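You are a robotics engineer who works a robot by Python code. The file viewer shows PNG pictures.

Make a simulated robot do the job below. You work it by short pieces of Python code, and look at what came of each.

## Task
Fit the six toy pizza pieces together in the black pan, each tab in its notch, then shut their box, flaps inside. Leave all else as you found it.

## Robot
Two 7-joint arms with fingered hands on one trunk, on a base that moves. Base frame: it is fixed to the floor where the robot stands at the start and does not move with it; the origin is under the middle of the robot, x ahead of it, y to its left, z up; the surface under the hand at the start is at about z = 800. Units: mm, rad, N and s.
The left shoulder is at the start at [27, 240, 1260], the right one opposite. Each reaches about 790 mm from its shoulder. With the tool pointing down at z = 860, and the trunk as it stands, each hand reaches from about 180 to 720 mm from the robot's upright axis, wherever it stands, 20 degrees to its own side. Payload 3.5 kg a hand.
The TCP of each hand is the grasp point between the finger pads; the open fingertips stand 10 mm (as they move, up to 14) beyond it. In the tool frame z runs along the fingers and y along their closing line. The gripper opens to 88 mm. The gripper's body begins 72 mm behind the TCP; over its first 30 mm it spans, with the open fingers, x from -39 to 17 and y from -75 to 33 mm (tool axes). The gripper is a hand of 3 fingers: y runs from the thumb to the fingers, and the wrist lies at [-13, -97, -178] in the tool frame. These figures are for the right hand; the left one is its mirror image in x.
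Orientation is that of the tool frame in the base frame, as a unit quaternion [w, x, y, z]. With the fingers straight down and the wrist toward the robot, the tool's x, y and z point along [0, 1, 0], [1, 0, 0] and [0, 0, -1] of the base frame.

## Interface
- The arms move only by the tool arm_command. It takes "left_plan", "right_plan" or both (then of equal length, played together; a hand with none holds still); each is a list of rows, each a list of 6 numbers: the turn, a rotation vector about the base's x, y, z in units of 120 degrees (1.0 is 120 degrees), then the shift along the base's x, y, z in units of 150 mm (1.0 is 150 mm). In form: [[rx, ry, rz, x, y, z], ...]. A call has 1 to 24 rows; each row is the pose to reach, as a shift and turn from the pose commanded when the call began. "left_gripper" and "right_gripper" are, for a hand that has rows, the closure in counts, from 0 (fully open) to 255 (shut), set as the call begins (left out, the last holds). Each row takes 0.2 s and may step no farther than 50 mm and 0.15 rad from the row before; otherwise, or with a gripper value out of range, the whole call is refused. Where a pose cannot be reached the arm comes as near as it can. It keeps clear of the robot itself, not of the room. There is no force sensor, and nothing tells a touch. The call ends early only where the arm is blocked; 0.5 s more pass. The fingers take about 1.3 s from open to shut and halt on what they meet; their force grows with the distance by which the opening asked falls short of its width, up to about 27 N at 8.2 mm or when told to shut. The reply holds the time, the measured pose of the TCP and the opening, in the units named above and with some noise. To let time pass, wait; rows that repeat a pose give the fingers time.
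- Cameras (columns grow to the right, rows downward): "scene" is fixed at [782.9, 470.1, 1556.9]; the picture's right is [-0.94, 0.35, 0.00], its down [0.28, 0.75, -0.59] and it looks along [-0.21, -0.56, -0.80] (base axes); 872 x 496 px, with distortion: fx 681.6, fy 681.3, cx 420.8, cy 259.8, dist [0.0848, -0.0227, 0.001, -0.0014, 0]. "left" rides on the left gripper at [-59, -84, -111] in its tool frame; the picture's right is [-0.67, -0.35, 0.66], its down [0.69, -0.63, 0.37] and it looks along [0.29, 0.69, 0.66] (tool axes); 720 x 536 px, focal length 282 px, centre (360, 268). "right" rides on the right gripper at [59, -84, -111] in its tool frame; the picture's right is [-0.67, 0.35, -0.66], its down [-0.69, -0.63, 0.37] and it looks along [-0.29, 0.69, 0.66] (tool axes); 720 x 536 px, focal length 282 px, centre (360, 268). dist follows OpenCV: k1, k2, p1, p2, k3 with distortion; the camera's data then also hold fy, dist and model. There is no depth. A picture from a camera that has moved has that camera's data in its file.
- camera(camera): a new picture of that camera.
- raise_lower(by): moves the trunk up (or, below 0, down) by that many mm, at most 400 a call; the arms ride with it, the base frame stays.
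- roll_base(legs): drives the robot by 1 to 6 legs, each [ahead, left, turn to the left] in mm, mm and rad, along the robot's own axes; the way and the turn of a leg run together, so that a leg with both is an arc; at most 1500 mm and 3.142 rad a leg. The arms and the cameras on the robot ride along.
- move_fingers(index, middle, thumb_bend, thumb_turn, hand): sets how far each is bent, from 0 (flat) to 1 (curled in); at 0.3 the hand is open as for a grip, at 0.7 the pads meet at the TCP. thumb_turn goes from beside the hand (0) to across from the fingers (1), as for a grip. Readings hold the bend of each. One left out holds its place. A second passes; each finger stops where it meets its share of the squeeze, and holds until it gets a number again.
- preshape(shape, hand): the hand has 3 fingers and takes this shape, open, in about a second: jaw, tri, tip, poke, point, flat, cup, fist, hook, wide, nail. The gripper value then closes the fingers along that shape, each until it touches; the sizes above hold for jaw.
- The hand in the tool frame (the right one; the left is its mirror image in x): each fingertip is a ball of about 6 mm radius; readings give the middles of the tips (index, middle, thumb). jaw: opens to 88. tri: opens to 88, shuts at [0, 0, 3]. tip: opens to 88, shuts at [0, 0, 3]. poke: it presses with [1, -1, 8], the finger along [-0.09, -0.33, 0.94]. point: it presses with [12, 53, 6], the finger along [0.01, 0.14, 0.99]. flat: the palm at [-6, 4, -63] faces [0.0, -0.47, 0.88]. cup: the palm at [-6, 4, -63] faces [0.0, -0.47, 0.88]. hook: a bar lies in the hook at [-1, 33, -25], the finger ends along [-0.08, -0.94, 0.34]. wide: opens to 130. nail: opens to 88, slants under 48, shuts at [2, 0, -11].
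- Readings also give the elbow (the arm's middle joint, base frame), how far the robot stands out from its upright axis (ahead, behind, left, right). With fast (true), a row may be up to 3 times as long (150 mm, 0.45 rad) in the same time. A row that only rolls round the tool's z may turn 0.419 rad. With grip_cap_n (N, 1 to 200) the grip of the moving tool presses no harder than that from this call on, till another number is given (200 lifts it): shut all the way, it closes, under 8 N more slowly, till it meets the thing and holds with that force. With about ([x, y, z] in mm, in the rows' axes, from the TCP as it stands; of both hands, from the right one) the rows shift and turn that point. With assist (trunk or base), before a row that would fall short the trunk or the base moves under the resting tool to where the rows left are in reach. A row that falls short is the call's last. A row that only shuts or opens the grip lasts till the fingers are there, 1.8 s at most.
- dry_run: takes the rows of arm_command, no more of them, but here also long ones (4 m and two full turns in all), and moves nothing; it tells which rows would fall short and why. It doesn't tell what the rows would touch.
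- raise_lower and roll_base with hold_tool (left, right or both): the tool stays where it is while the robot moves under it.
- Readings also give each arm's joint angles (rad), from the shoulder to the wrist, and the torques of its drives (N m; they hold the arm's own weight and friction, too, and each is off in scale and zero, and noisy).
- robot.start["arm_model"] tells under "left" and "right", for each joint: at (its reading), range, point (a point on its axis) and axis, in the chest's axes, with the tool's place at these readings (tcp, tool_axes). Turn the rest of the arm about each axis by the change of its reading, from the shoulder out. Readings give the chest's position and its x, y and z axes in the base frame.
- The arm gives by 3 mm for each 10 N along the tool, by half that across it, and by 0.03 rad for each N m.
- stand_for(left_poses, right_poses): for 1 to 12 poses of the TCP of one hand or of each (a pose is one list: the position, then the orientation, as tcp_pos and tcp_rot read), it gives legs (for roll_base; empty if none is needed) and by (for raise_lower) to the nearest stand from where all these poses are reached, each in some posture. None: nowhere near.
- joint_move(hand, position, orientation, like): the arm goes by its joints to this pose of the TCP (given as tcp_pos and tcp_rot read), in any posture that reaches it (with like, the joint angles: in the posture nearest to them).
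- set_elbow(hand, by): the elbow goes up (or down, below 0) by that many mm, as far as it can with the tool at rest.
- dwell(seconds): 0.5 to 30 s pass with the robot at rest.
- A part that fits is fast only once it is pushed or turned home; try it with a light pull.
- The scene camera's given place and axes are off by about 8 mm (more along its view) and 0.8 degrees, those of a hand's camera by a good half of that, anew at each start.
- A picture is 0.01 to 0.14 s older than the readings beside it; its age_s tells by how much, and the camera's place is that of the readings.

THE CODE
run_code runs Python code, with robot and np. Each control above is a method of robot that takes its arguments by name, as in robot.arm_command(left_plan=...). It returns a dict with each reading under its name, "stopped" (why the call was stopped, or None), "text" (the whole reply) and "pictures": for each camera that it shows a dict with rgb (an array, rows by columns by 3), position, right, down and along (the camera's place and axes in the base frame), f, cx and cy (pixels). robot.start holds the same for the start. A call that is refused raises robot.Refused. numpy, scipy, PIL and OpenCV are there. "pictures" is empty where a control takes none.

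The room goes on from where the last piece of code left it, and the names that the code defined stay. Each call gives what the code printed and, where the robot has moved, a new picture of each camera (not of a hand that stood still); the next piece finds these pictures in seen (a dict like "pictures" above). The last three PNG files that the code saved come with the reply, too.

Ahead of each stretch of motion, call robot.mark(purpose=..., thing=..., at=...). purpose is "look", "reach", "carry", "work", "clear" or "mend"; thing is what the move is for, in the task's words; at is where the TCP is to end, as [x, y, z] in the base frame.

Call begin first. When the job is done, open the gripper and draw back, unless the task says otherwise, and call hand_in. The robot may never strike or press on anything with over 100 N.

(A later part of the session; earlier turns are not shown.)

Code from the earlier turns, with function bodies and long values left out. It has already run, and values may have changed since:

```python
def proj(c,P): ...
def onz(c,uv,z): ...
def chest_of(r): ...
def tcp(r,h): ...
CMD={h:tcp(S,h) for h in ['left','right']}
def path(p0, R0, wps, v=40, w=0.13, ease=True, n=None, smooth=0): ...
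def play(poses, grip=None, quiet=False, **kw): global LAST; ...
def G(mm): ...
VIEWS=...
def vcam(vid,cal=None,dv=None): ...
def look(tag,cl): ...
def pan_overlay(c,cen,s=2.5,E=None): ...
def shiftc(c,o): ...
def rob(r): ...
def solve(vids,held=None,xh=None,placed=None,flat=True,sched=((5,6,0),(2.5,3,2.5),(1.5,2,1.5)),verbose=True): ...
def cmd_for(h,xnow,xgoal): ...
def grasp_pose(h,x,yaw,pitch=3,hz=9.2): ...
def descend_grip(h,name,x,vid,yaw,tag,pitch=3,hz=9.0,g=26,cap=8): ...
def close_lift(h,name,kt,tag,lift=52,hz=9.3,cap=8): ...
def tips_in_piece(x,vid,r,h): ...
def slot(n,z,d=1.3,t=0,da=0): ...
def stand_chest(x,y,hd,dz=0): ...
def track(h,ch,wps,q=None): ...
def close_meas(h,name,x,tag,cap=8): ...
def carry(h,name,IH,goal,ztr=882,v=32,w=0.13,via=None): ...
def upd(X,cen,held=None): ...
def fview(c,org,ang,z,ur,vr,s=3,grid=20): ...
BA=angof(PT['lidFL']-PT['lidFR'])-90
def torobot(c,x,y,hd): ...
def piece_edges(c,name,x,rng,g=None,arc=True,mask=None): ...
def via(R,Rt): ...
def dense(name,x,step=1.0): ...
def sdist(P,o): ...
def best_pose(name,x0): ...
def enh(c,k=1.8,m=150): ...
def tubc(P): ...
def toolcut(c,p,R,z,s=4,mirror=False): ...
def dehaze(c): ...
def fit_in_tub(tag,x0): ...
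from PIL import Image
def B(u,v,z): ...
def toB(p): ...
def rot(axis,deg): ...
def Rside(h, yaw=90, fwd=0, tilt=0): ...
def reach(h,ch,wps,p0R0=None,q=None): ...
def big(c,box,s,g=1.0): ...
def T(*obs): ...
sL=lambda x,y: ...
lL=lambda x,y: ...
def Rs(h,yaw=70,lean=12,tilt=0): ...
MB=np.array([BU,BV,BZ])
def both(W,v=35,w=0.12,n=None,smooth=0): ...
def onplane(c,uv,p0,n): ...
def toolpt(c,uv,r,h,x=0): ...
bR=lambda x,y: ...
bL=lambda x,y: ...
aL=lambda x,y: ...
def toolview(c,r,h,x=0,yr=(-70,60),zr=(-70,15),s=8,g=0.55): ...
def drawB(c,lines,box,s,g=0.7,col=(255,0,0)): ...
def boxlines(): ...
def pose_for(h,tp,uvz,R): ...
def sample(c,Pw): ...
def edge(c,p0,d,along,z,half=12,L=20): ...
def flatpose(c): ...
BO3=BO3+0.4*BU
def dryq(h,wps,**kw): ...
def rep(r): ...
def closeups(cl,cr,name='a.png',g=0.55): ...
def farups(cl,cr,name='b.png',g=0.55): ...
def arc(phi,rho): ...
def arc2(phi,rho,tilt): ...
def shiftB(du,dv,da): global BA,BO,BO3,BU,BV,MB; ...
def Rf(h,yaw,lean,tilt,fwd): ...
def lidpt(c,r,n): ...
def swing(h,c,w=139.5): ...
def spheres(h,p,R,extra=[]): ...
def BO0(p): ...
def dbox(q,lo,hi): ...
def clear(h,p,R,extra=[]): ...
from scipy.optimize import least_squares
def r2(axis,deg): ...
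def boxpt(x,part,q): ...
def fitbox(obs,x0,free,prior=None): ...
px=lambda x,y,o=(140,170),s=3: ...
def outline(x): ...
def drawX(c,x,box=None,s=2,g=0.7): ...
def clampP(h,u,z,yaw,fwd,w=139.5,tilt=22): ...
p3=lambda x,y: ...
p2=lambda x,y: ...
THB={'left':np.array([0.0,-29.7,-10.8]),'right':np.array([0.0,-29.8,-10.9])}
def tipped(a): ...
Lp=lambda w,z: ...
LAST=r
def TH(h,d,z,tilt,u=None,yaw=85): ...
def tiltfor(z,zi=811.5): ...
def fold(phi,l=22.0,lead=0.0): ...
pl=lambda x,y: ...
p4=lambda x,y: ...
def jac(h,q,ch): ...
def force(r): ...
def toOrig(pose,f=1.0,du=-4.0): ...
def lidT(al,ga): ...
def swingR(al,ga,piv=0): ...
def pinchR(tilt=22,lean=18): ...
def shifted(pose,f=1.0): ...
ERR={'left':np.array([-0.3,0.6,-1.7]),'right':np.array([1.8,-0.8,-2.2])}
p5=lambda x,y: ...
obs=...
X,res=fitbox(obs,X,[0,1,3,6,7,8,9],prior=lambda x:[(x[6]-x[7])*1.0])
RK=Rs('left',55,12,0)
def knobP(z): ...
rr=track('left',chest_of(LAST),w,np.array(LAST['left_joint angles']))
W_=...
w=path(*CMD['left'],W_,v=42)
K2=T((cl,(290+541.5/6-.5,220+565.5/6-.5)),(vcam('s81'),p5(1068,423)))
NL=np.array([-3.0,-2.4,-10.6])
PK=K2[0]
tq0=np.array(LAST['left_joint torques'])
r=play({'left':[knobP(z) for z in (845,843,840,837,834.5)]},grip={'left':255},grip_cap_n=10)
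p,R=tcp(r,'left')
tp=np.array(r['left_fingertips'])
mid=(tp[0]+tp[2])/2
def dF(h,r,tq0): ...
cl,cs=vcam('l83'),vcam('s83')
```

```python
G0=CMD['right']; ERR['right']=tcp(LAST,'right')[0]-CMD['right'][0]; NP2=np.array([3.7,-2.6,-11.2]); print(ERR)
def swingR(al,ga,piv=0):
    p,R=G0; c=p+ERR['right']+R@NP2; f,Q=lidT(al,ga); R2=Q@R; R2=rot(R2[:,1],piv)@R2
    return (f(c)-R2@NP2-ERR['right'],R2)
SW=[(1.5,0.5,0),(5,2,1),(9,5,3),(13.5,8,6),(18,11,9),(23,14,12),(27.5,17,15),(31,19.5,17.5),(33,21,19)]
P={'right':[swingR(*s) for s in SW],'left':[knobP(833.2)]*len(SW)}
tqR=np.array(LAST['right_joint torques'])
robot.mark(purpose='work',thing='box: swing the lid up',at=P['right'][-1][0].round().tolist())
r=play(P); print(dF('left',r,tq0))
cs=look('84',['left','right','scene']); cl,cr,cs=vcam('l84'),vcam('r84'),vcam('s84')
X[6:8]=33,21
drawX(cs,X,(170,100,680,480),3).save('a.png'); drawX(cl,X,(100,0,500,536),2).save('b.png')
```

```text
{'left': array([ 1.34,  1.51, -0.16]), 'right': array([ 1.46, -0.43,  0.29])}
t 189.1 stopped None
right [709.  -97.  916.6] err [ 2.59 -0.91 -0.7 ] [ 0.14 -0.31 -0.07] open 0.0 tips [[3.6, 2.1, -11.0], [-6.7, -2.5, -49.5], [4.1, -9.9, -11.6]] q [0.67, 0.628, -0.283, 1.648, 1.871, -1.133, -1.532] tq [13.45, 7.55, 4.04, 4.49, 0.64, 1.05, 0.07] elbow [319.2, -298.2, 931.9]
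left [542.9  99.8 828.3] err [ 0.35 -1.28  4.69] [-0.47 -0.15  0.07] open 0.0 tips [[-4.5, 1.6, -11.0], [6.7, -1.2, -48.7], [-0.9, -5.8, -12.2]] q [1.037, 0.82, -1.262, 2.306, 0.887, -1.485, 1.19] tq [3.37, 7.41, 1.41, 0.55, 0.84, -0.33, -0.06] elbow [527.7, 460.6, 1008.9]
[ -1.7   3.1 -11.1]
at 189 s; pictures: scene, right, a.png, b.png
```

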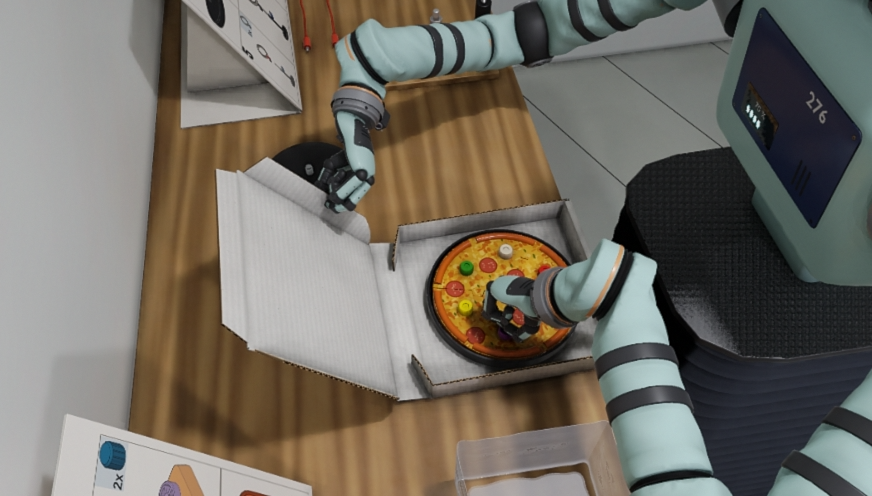

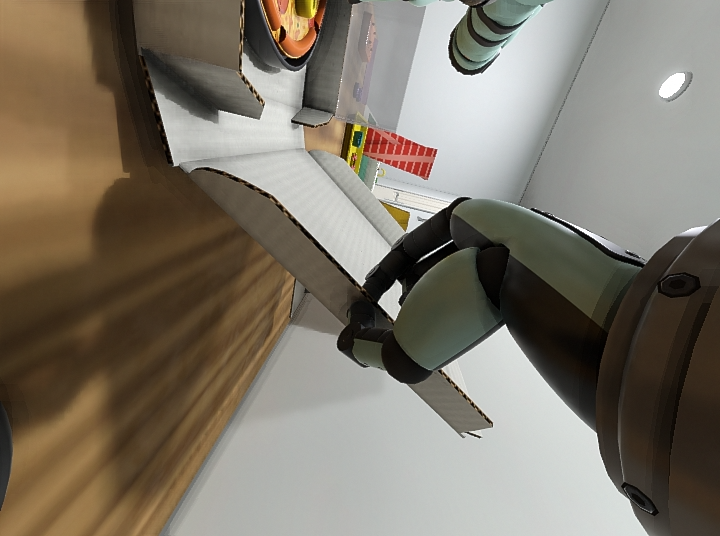

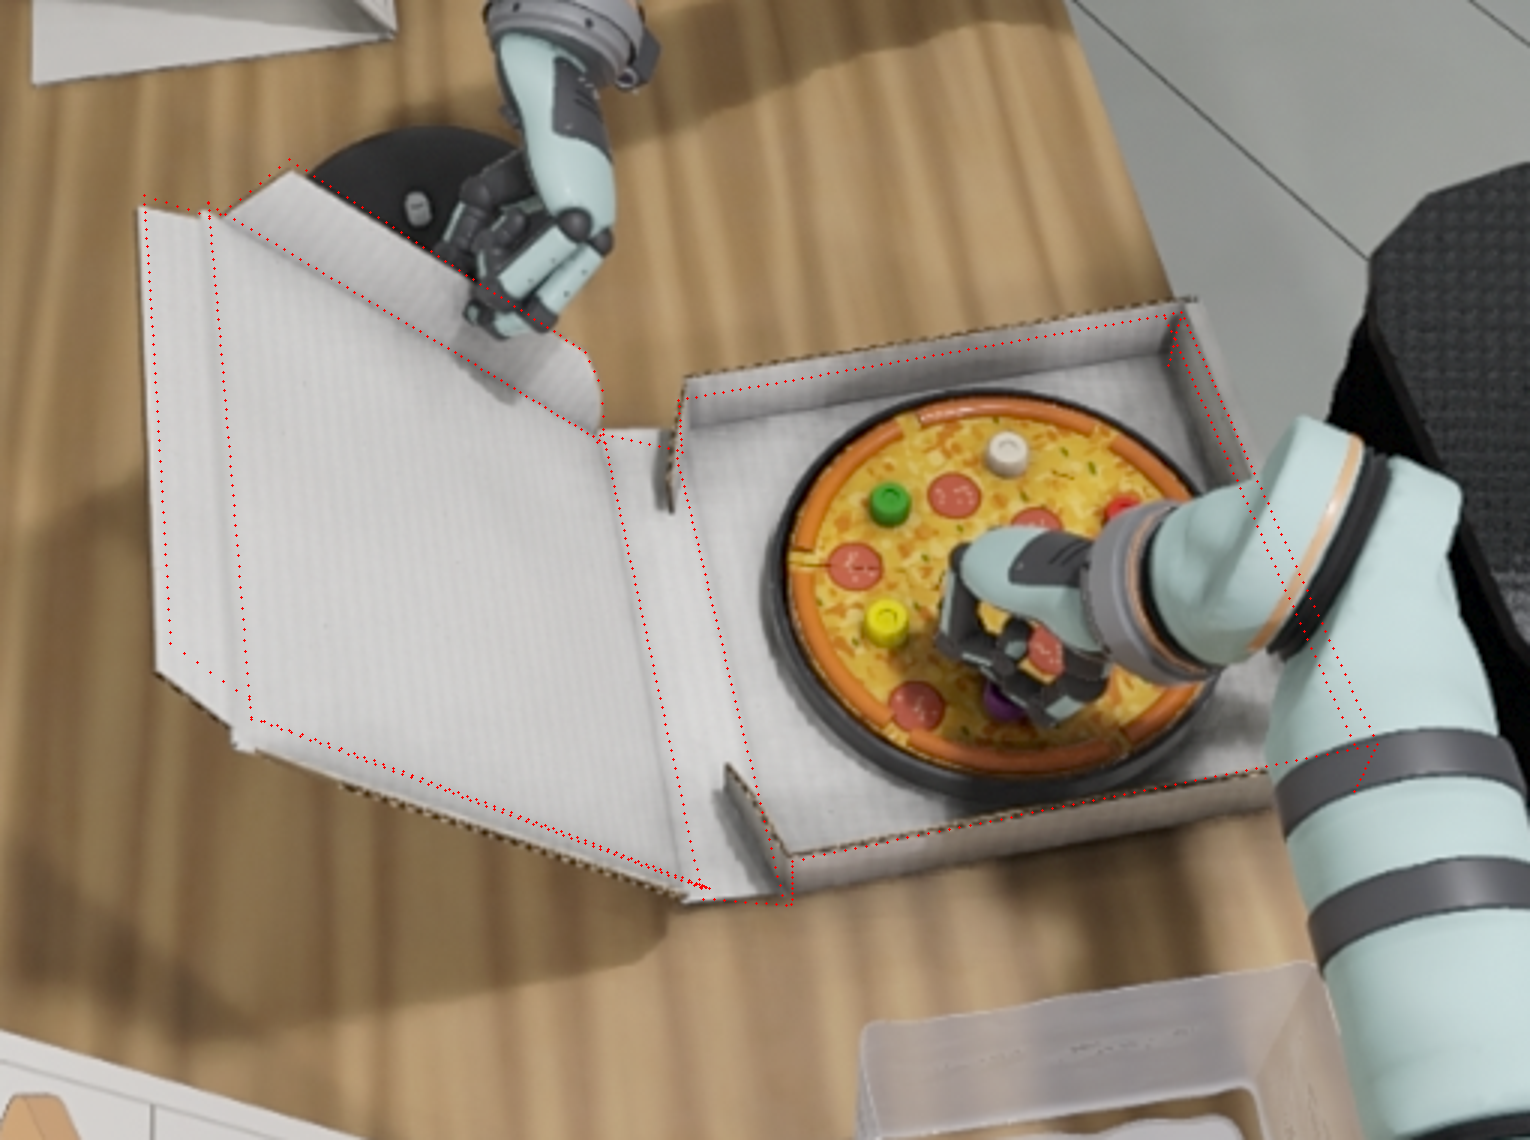

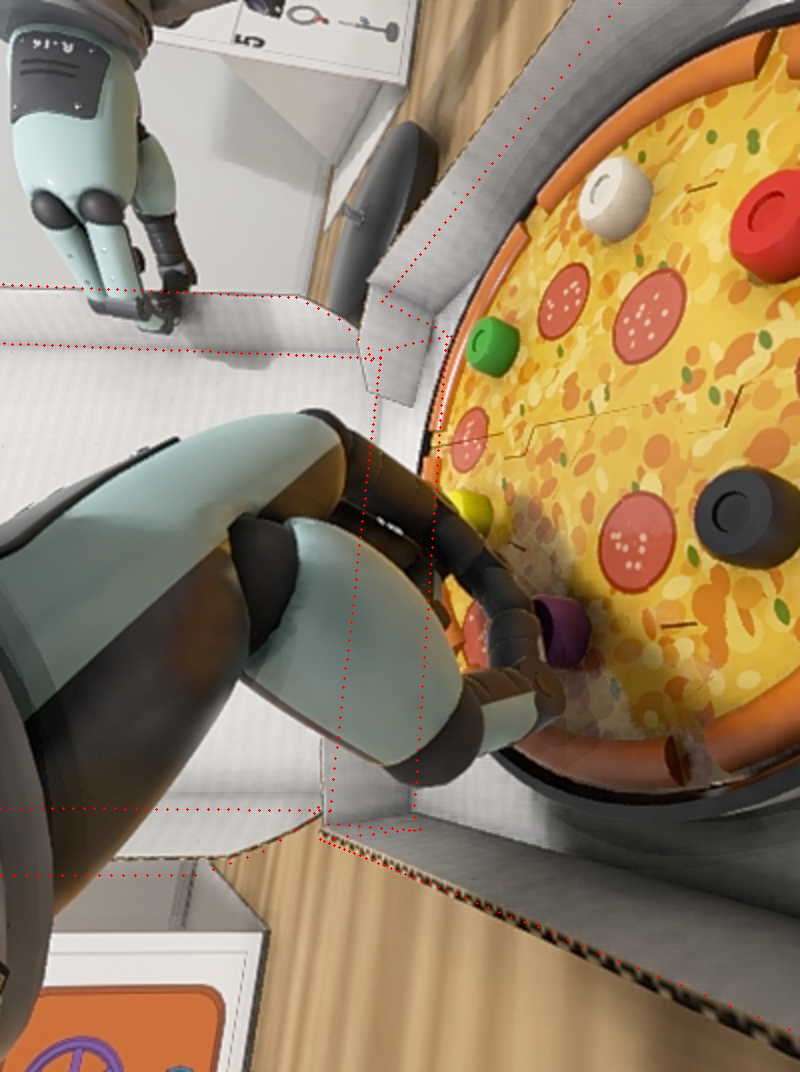

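```python
p6=lambda x,y:px(x,y,(170,100),3)
big(cr,(100,0,400,220),4,0.7).save('a.png')
obs=[(cs,k,p6(*xy)) for k,xy in dict(fR=(138,207),fL=(157,669),dR=(203,212),dL=(234,743),sfR=(293,171),wR=(603,430),wL=(683,902),trR=(686,378),trL=(791,853),tfR=(1194,298)).items()]
obs+=[(cr,'wR',(174,165)),(cr,'sfR',(492,425)),(cl,'trR',px(368,281,(100,0),2)),(cl,'trL',px(324,832,(100,0),2))]
X,res=fitbox(obs,X,range(10),prior=lambda x:[(x[8]-50)*0.3]); print(res.round(1))
print('right force',dF('right',LAST,np.array([9.9,8.4,3.2,2.9,0.3,0.3,0.15])))
```

```text
{'du': -1.9, 'dv': -5.0, 'dz': 4.4, 'yaw': -1.3, 'tilt': -0.0, 'roll': -2.5, 'alpha': 14.5, 'gamma': 39.1, 'phiL': 50.0, 'phiR': 59.8, 'phiF': 0.0} rms 0.88
[ 0.4 -0.3  0.   0.2  0.3 -1.2  0.8  0.4 -1.7 -0.9 -1.4 -0.5  0.8 -0.  -0.1  0.5 -0.9  0.2  0.5  0.5  0.3 -0.2 -2.3 -0.5  0.1 -0.  -0.9 -2.3  0. ]
right force [2.9 3.1 4.4]
at 189 s; pictures: a.png
```

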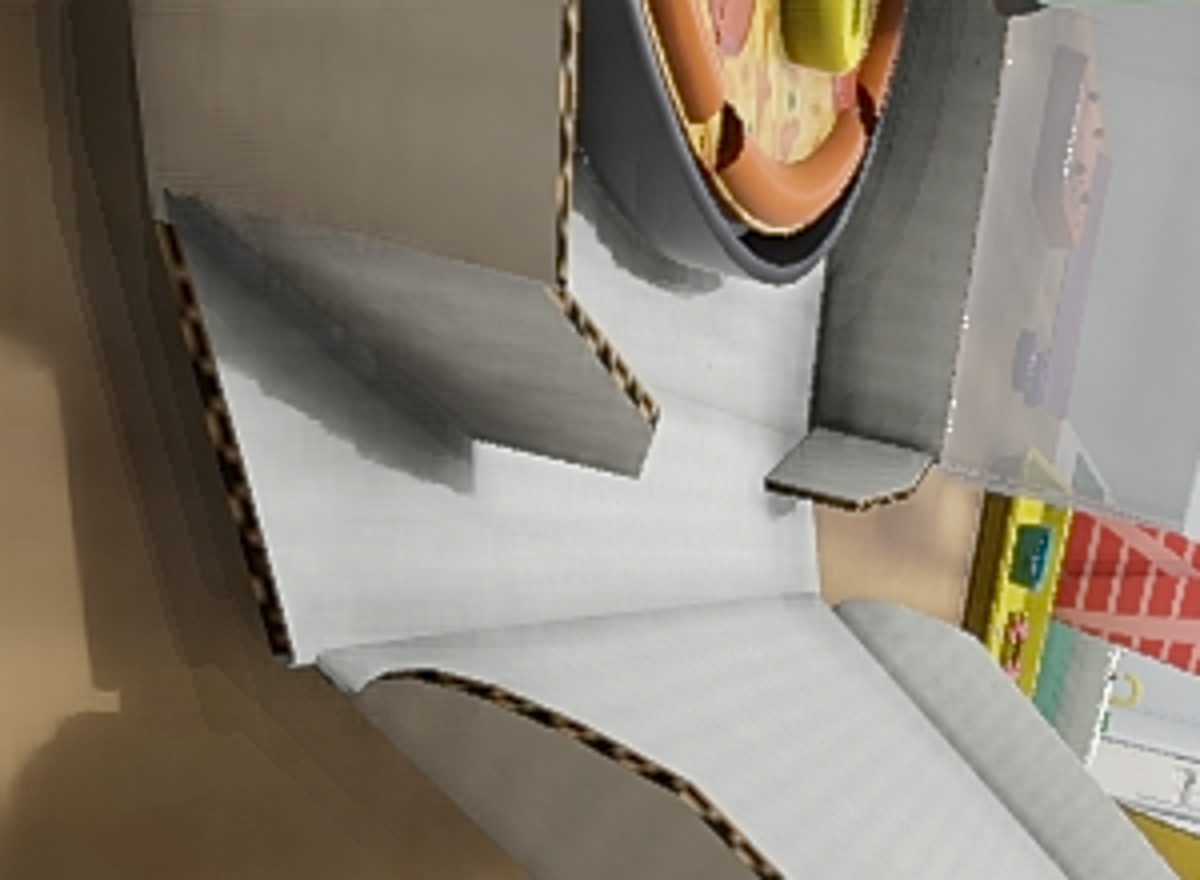

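```python
import inspect
look('85',['scene','left','right'])
cs=vcam('s85'); cl=vcam('l85'); cr=vcam('r85')
big(cs,(200,60,700,420),3,0.8).save('a.png')
big(cl,(0,0,720,536),2,0.6).save('b.png')
big(cr,(0,0,720,536),2,0.6).save('c.png')
```

```text
at 189 s; pictures: a.png, b.png, c.png
```

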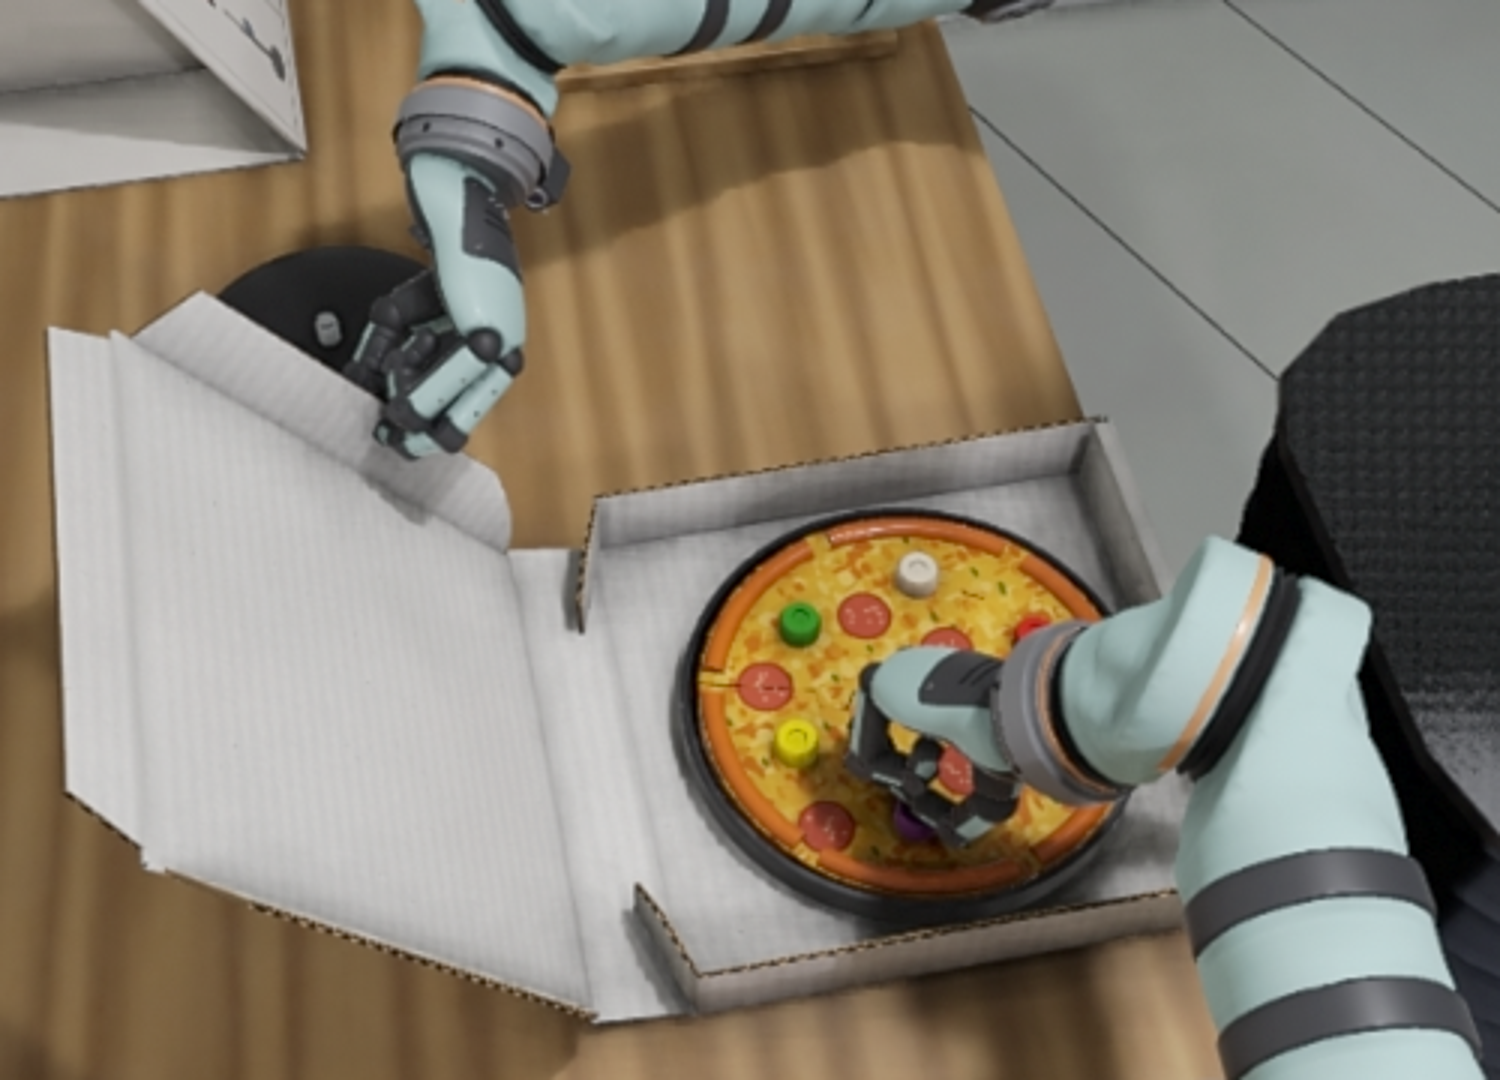

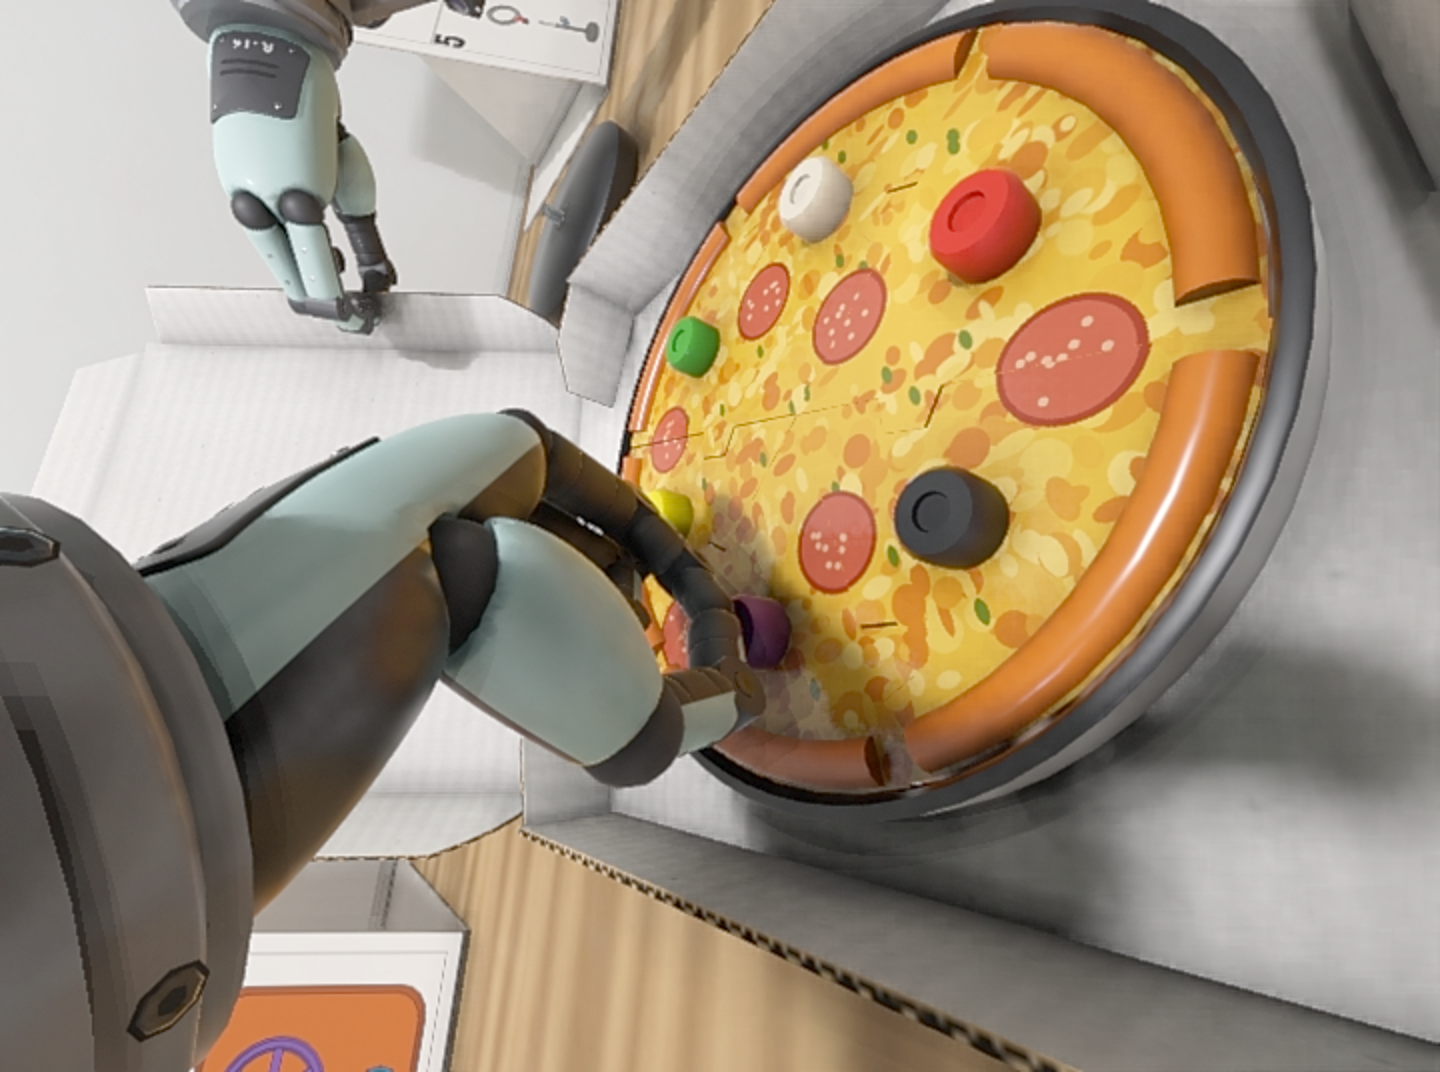

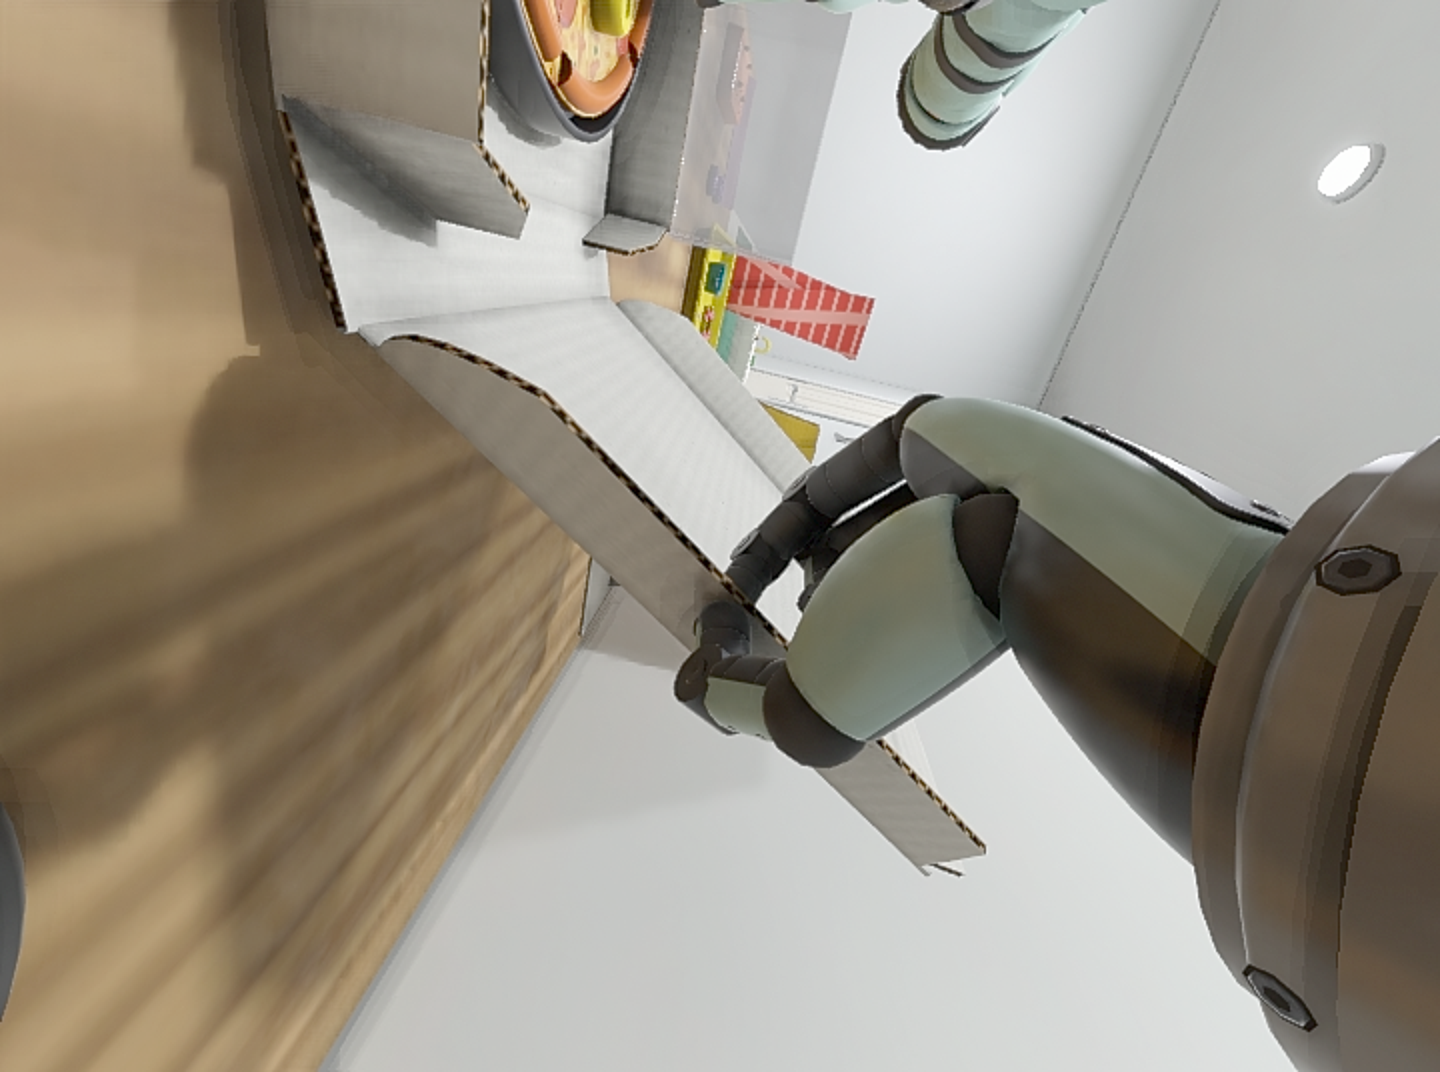

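```python
big(cr,(130,30,350,190),7,0.8).save('a.png')
big(cs,(370,220,480,420),6,0.9).save('b.png')
for f in [look,vcam,pose_for,rep,dF]: pass
print(LAST['text'])
```

```text
t: 189.1
left_tcp_pos: [542.9, 99.8, 828.3]
left_tcp_rot: [-0.02, 0.967, 0.231, 0.102]
left_opening: 0.0
left_shape: nail
left_bend: [0.77, 1.0, 0.53, 1.0]
left_fingertips: [[-4.5, 1.6, -11.0], [6.7, -1.2, -48.7], [-0.9, -5.8, -12.2]]
left_joint angles: [1.037, 0.82, -1.262, 2.306, 0.887, -1.485, 1.19]
left_joint torques: [3.37, 7.41, 1.41, 0.55, 0.84, -0.33, -0.06]
left_elbow: [527.7, 460.6, 1008.9]
right_tcp_pos: [709.0, -97.0, 916.6]
right_tcp_rot: [0.456, -0.043, 0.881, 0.117]
right_opening: 0.0
right_shape: nail
right_bend: [0.76, 1.0, 0.5, 1.0]
right_fingertips: [[3.6, 2.1, -11.0], [-6.7, -2.5, -49.5], [4.1, -9.9, -11.6]]
right_joint angles: [0.67, 0.628, -0.283, 1.648, 1.871, -1.133, -1.532]
right_joint torques: [13.45, 7.55, 4.04, 4.49, 0.64, 1.05, 0.07]
right_elbow: [319.2, -298.2, 931.9]
left joints allow a turn about the tool's z of: [5.061, -1.571]
right joints allow a turn about the tool's z of: [1.571, -5.061]
trunk travel left (down, up): [-214.0, 241.0]
robot x, y, heading: [157.8, 127.1, -0.19]
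stands out: [593.0, 263.0, 456.0, 463.0]
chest position: [178.1, 123.1, 1135.4]
chest axes: [[0.9697, -0.1875, -0.1565], [0.1899, 0.9818, 0.0006], [0.1535, -0.0303, 0.9877]]
at 189 s; pictures: a.png, b.png
```

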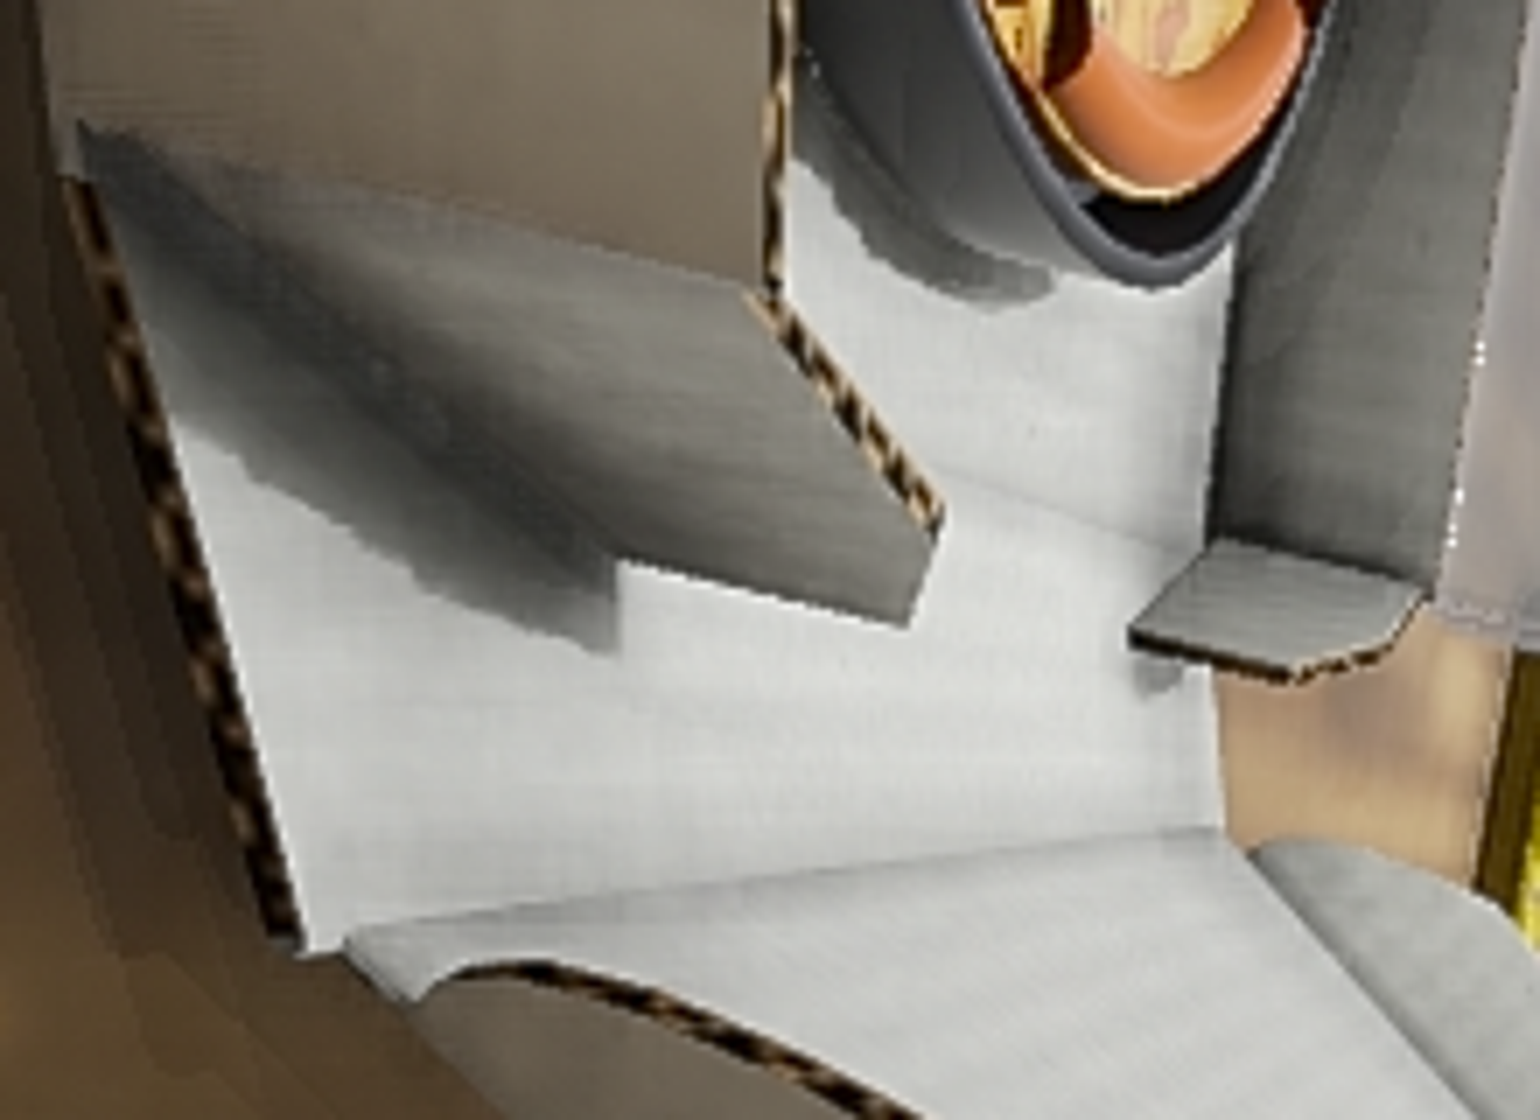

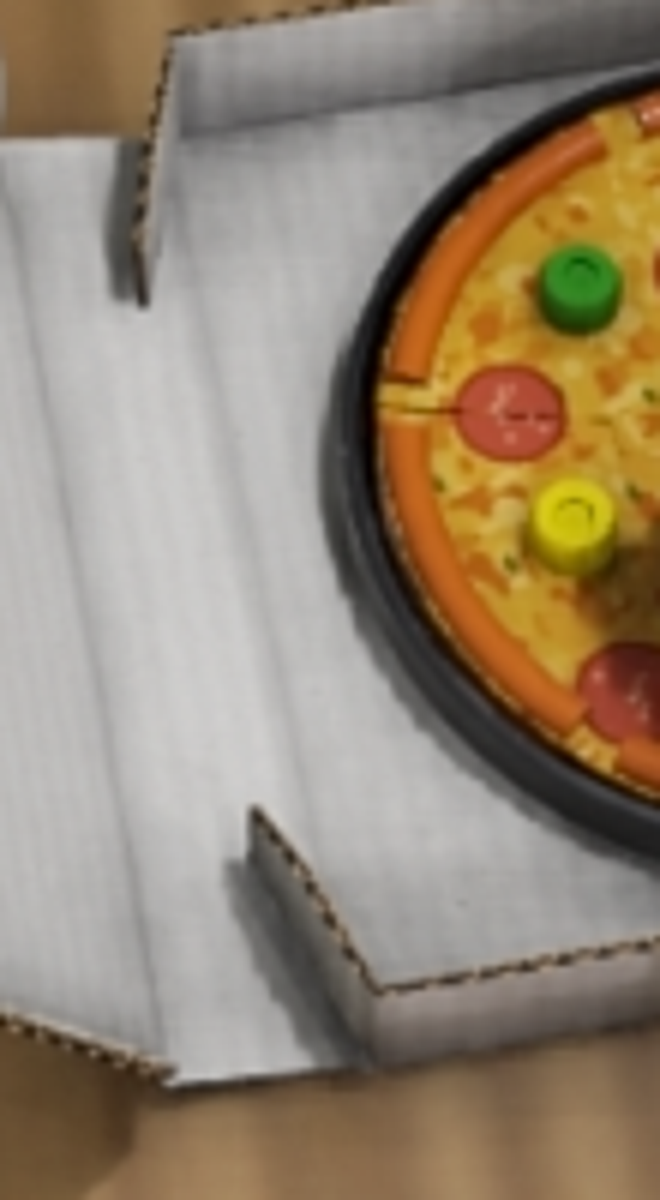

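```python
big(cl,(260,125,340,215),12,0.8).save('a.png')
big(cr,(130,30,250,190),8,0.5).save('b.png')
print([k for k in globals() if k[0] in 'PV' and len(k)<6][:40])
import os; print([f for f in os.listdir('.') ][:50])
```

```text
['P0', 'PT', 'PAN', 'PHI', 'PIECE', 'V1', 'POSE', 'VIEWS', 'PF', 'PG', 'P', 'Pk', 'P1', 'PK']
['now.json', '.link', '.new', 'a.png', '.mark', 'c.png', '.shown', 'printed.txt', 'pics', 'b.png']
at 189 s; pictures: a.png, b.png
```

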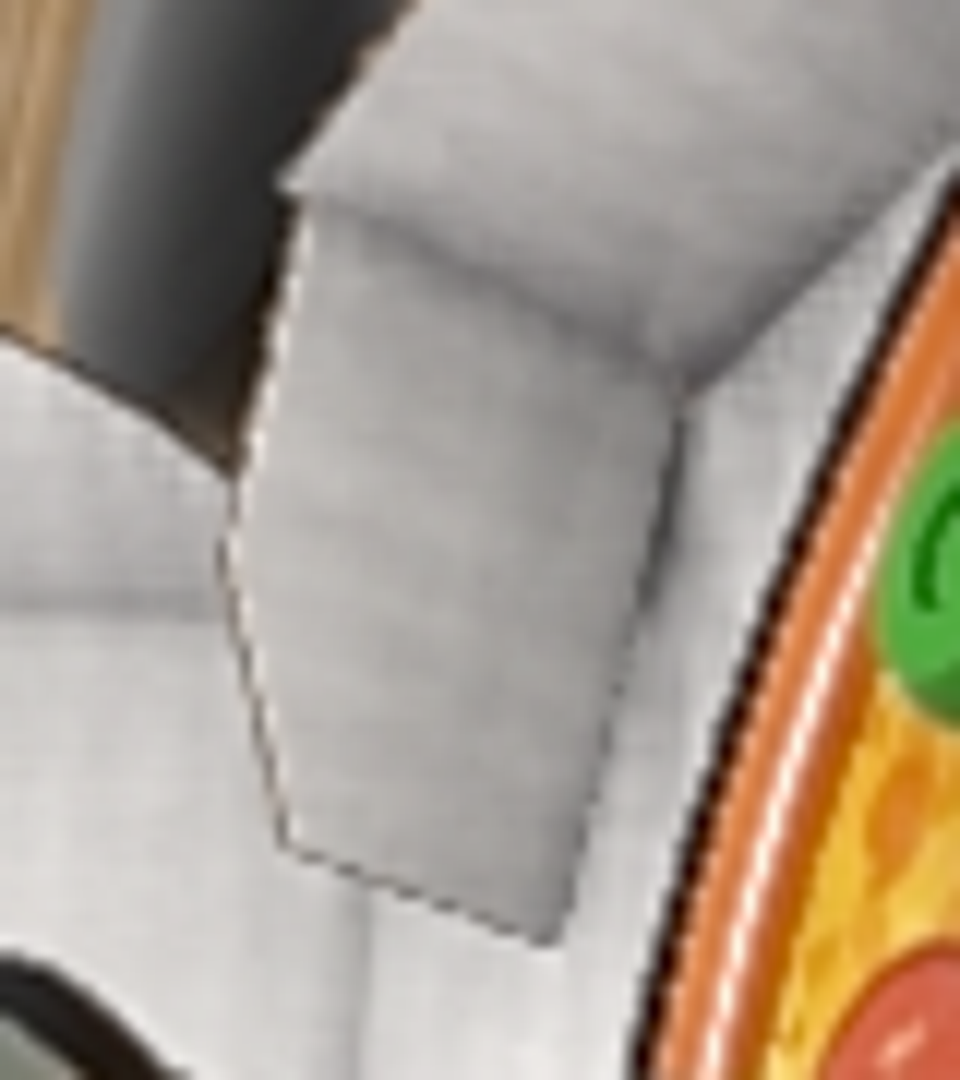

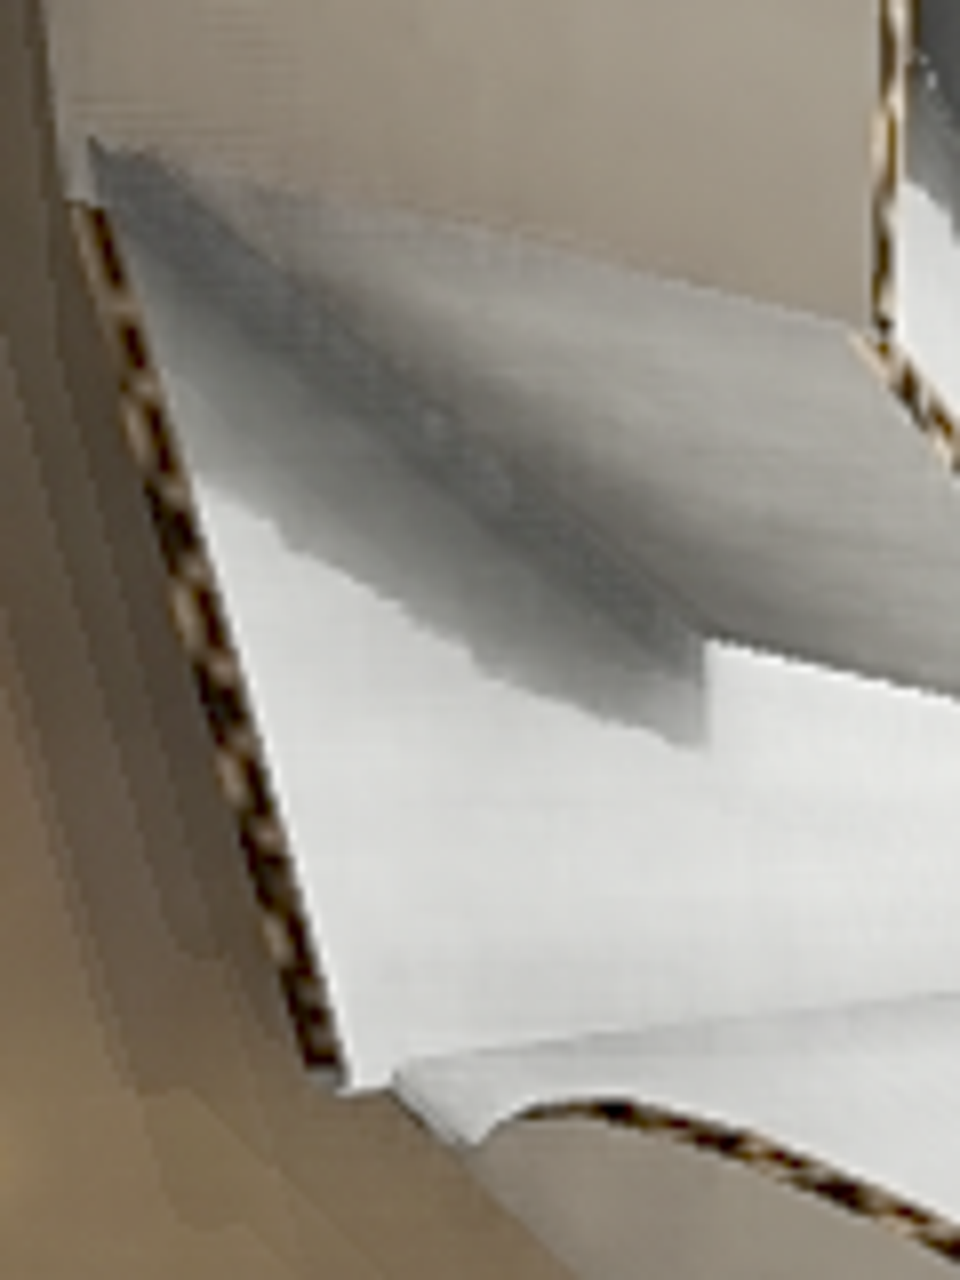

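```python
print(list(VIEWS)[-24:])
L=lambda x,y:(cl,px(x,y,(260,125),12)); Rr=lambda x,y:(cr,px(x,y,(130,30),7)); S=lambda x,y:(cs,px(x,y,(370,220),6))
def tri(*o):
    A=np.zeros((3,3)); b=np.zeros(3)
    def f(p): return np.concatenate([np.asarray(proj(c,p)).ravel()-np.array(uv) for c,uv in o])
    s=least_squares(f,B(0,-80,820)); return toB(s.x).round(1),s.fun.round(1)
def untray(q,x):
    # box-frame point -> tray coordinates
    du,dv,dz,yaw,tilt,roll=x[:6]
    Q=r2((0,0,1),yaw)@r2(np.array([0,1,0.]),-tilt)@r2(np.array([1,0,0.]),roll)
    return (Q.T@(np.array(q)-np.array([du,dv,802.5+dz]))).round(1)
for n,o in [('tip bottom',[L(558,940),Rr(618,558)]),('tip top',[L(287,848),Rr(908,628),S(143,303)]),('chamfer',[L(225,540),Rr(940,525),S(138,240)]),('root top',[L(282,185),Rr(775,295),S(171,35)])]:
    q,e=tri(*o); print(n,q,untray(q,X),e)
for n,o in [('L tip top',[Rr(1295,680),S(252,805)]),('L chamfer',[Rr(1385,650),S(295,870)]),('L root top',[Rr(1428,597),S(378,990)]),('L tip bottom',[Rr(1130,640),S(250,858)])]:
    q,e=tri(*o); print(n,q,untray(q,X),e)
W_=Image.new('RGB',(1320,1200))
W_.paste(big(vcam('s82') if 's82' in VIEWS else cs,(370,220,480,420),6,0.9),(0,0)); W_.paste(big(cs,(370,220,480,420),6,0.9),(660,0)); W_.save('a.png')
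```

```text
['r77', 's77', 'l78', 'r78', 's78', 'l79', 'r79', 's79', 'l80', 'r80', 's80', 'l81', 'r81', 's81', 'l82', 's82', 'l83', 's83', 'l84', 'r84', 's84', 's85', 'l85', 'r85']
tip bottom [ 12.7 -73.4 815.3] [ 16.1 -68.3   5.4] [-0.5  0.2 -0.2 -0.2]
tip top [ 12.8 -68.6 837.1] [ 16.1 -64.5  27.4] [ 1.1  4.3  0.1 -0.5 -0.4 -6.2]
chamfer [  5.3 -85.4 846.7] [  9.  -81.9  36.2] [  1.8   7.1  -0.2   0.5   3.4 -11.2]
root top [  -4.3 -118.5  851.5] [   0.1 -115.3   39.6] [ 0.2 -0.3  0.1  0.1  0.   0.3]
L tip top [ 15.   64.  833.4] [15.4 68.2 29.5] [-0.1  0.3  0.4 -0.1]
L chamfer [  9.5  83.7 840.9] [ 9.4 87.4 37.8] [-0.3  0.9  1.1 -0.2]
L root top [  0.3 111.7 840.3] [ -0.4 115.2  38.4] [-0.1  0.2  0.2 -0. ]
L tip bottom [ 15.3  63.1 809.4] [15.7 68.3  5.4] [-0.2  0.6  0.8 -0.1]
at 189 s; pictures: a.png
```

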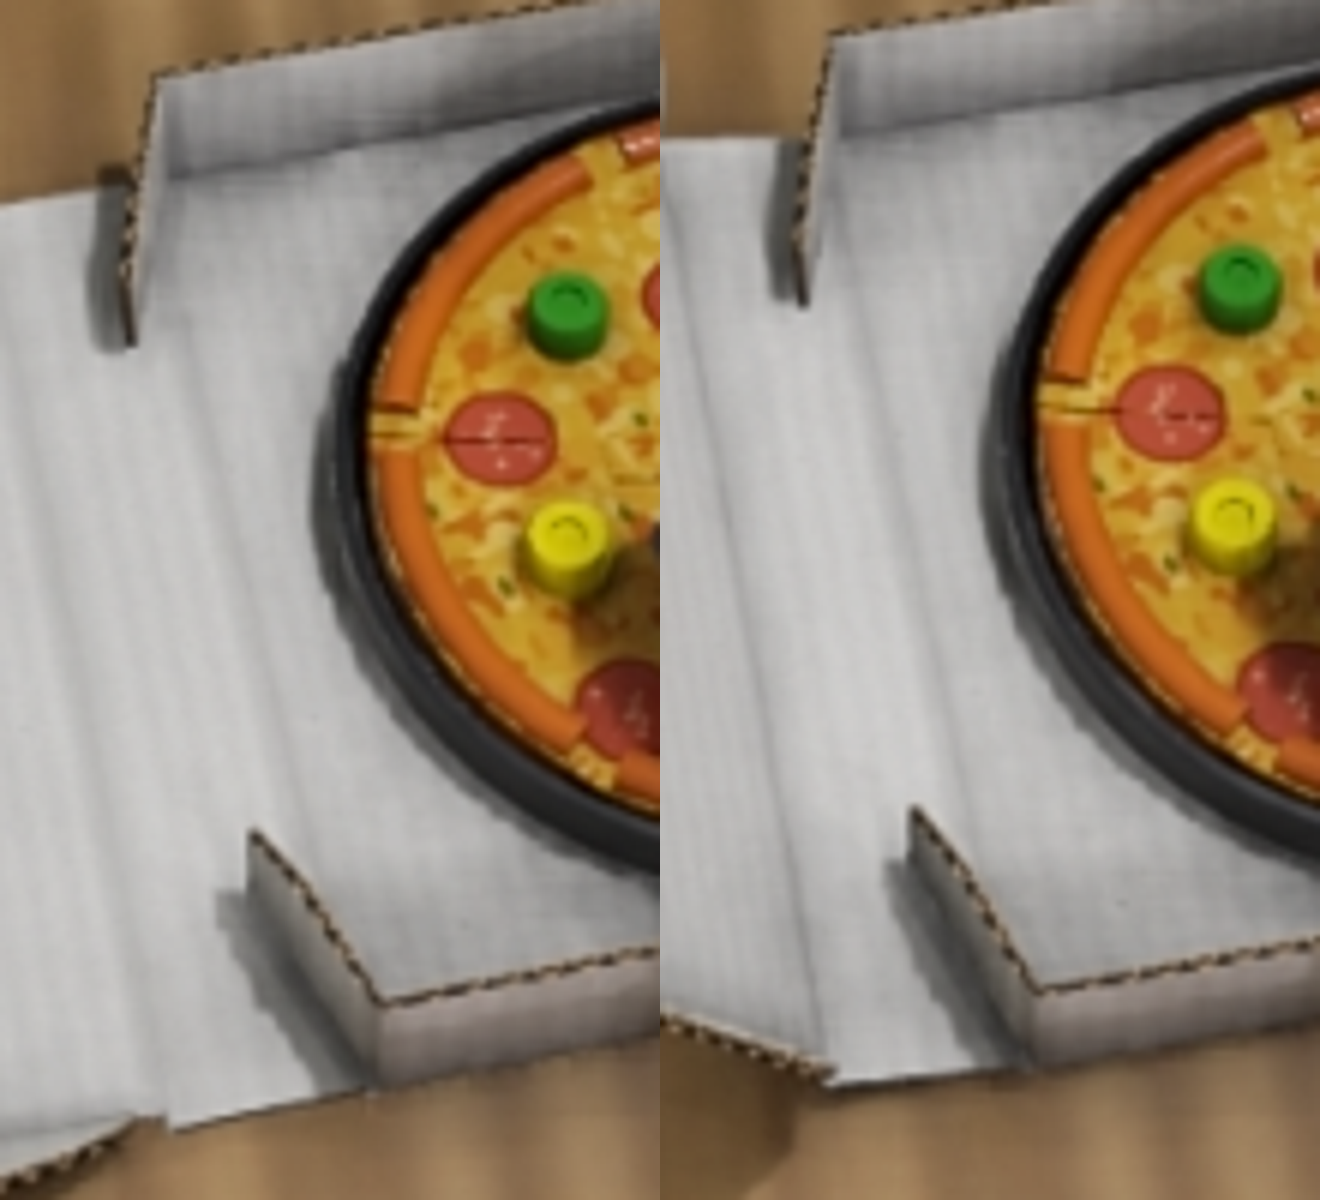

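```python
tri2=tri
def tri(obs):
    def f(p): return np.concatenate([np.asarray(proj(c,p)).ravel()-np.array(uv) for c,uv in obs])
    s=least_squares(f,B(0,0,850)); return s.x,s.fun
ks=[k for k in VIEWS if k[0]=='s']; print(ks)
sel=ks[-36:]
W_=Image.new('RGB',(12*130,3*400))
from PIL import ImageDraw
for i,k in enumerate(sel):
    im=big(vcam(k),(385,220,450,420),2,0.9); ImageDraw.Draw(im).text((3,3),k,fill=(255,0,0)); W_.paste(im,((i%12)*130,(i//12)*400))
W_.save('a.png')
```

```text
['s0', 's1', 's4', 's5', 's6', 's9', 's10', 's11', 's12', 's14', 's15', 's16', 's17', 's18', 's22', 's23', 's24', 's27', 's28', 's29', 's30', 's31', 's34', 's35', 's36', 's37', 's38', 's41', 's42', 's43', 's53', 's54', 's55', 's60', 's61', 's62', 's63', 's64', 's65', 's66', 's67', 's68', 's69', 's70', 's71', 's72', 's73', 's74', 's75', 's76', 's77', 's78', 's79', 's80', 's81', 's82', 's83', 's84', 's85']
at 189 s; pictures: a.png
```

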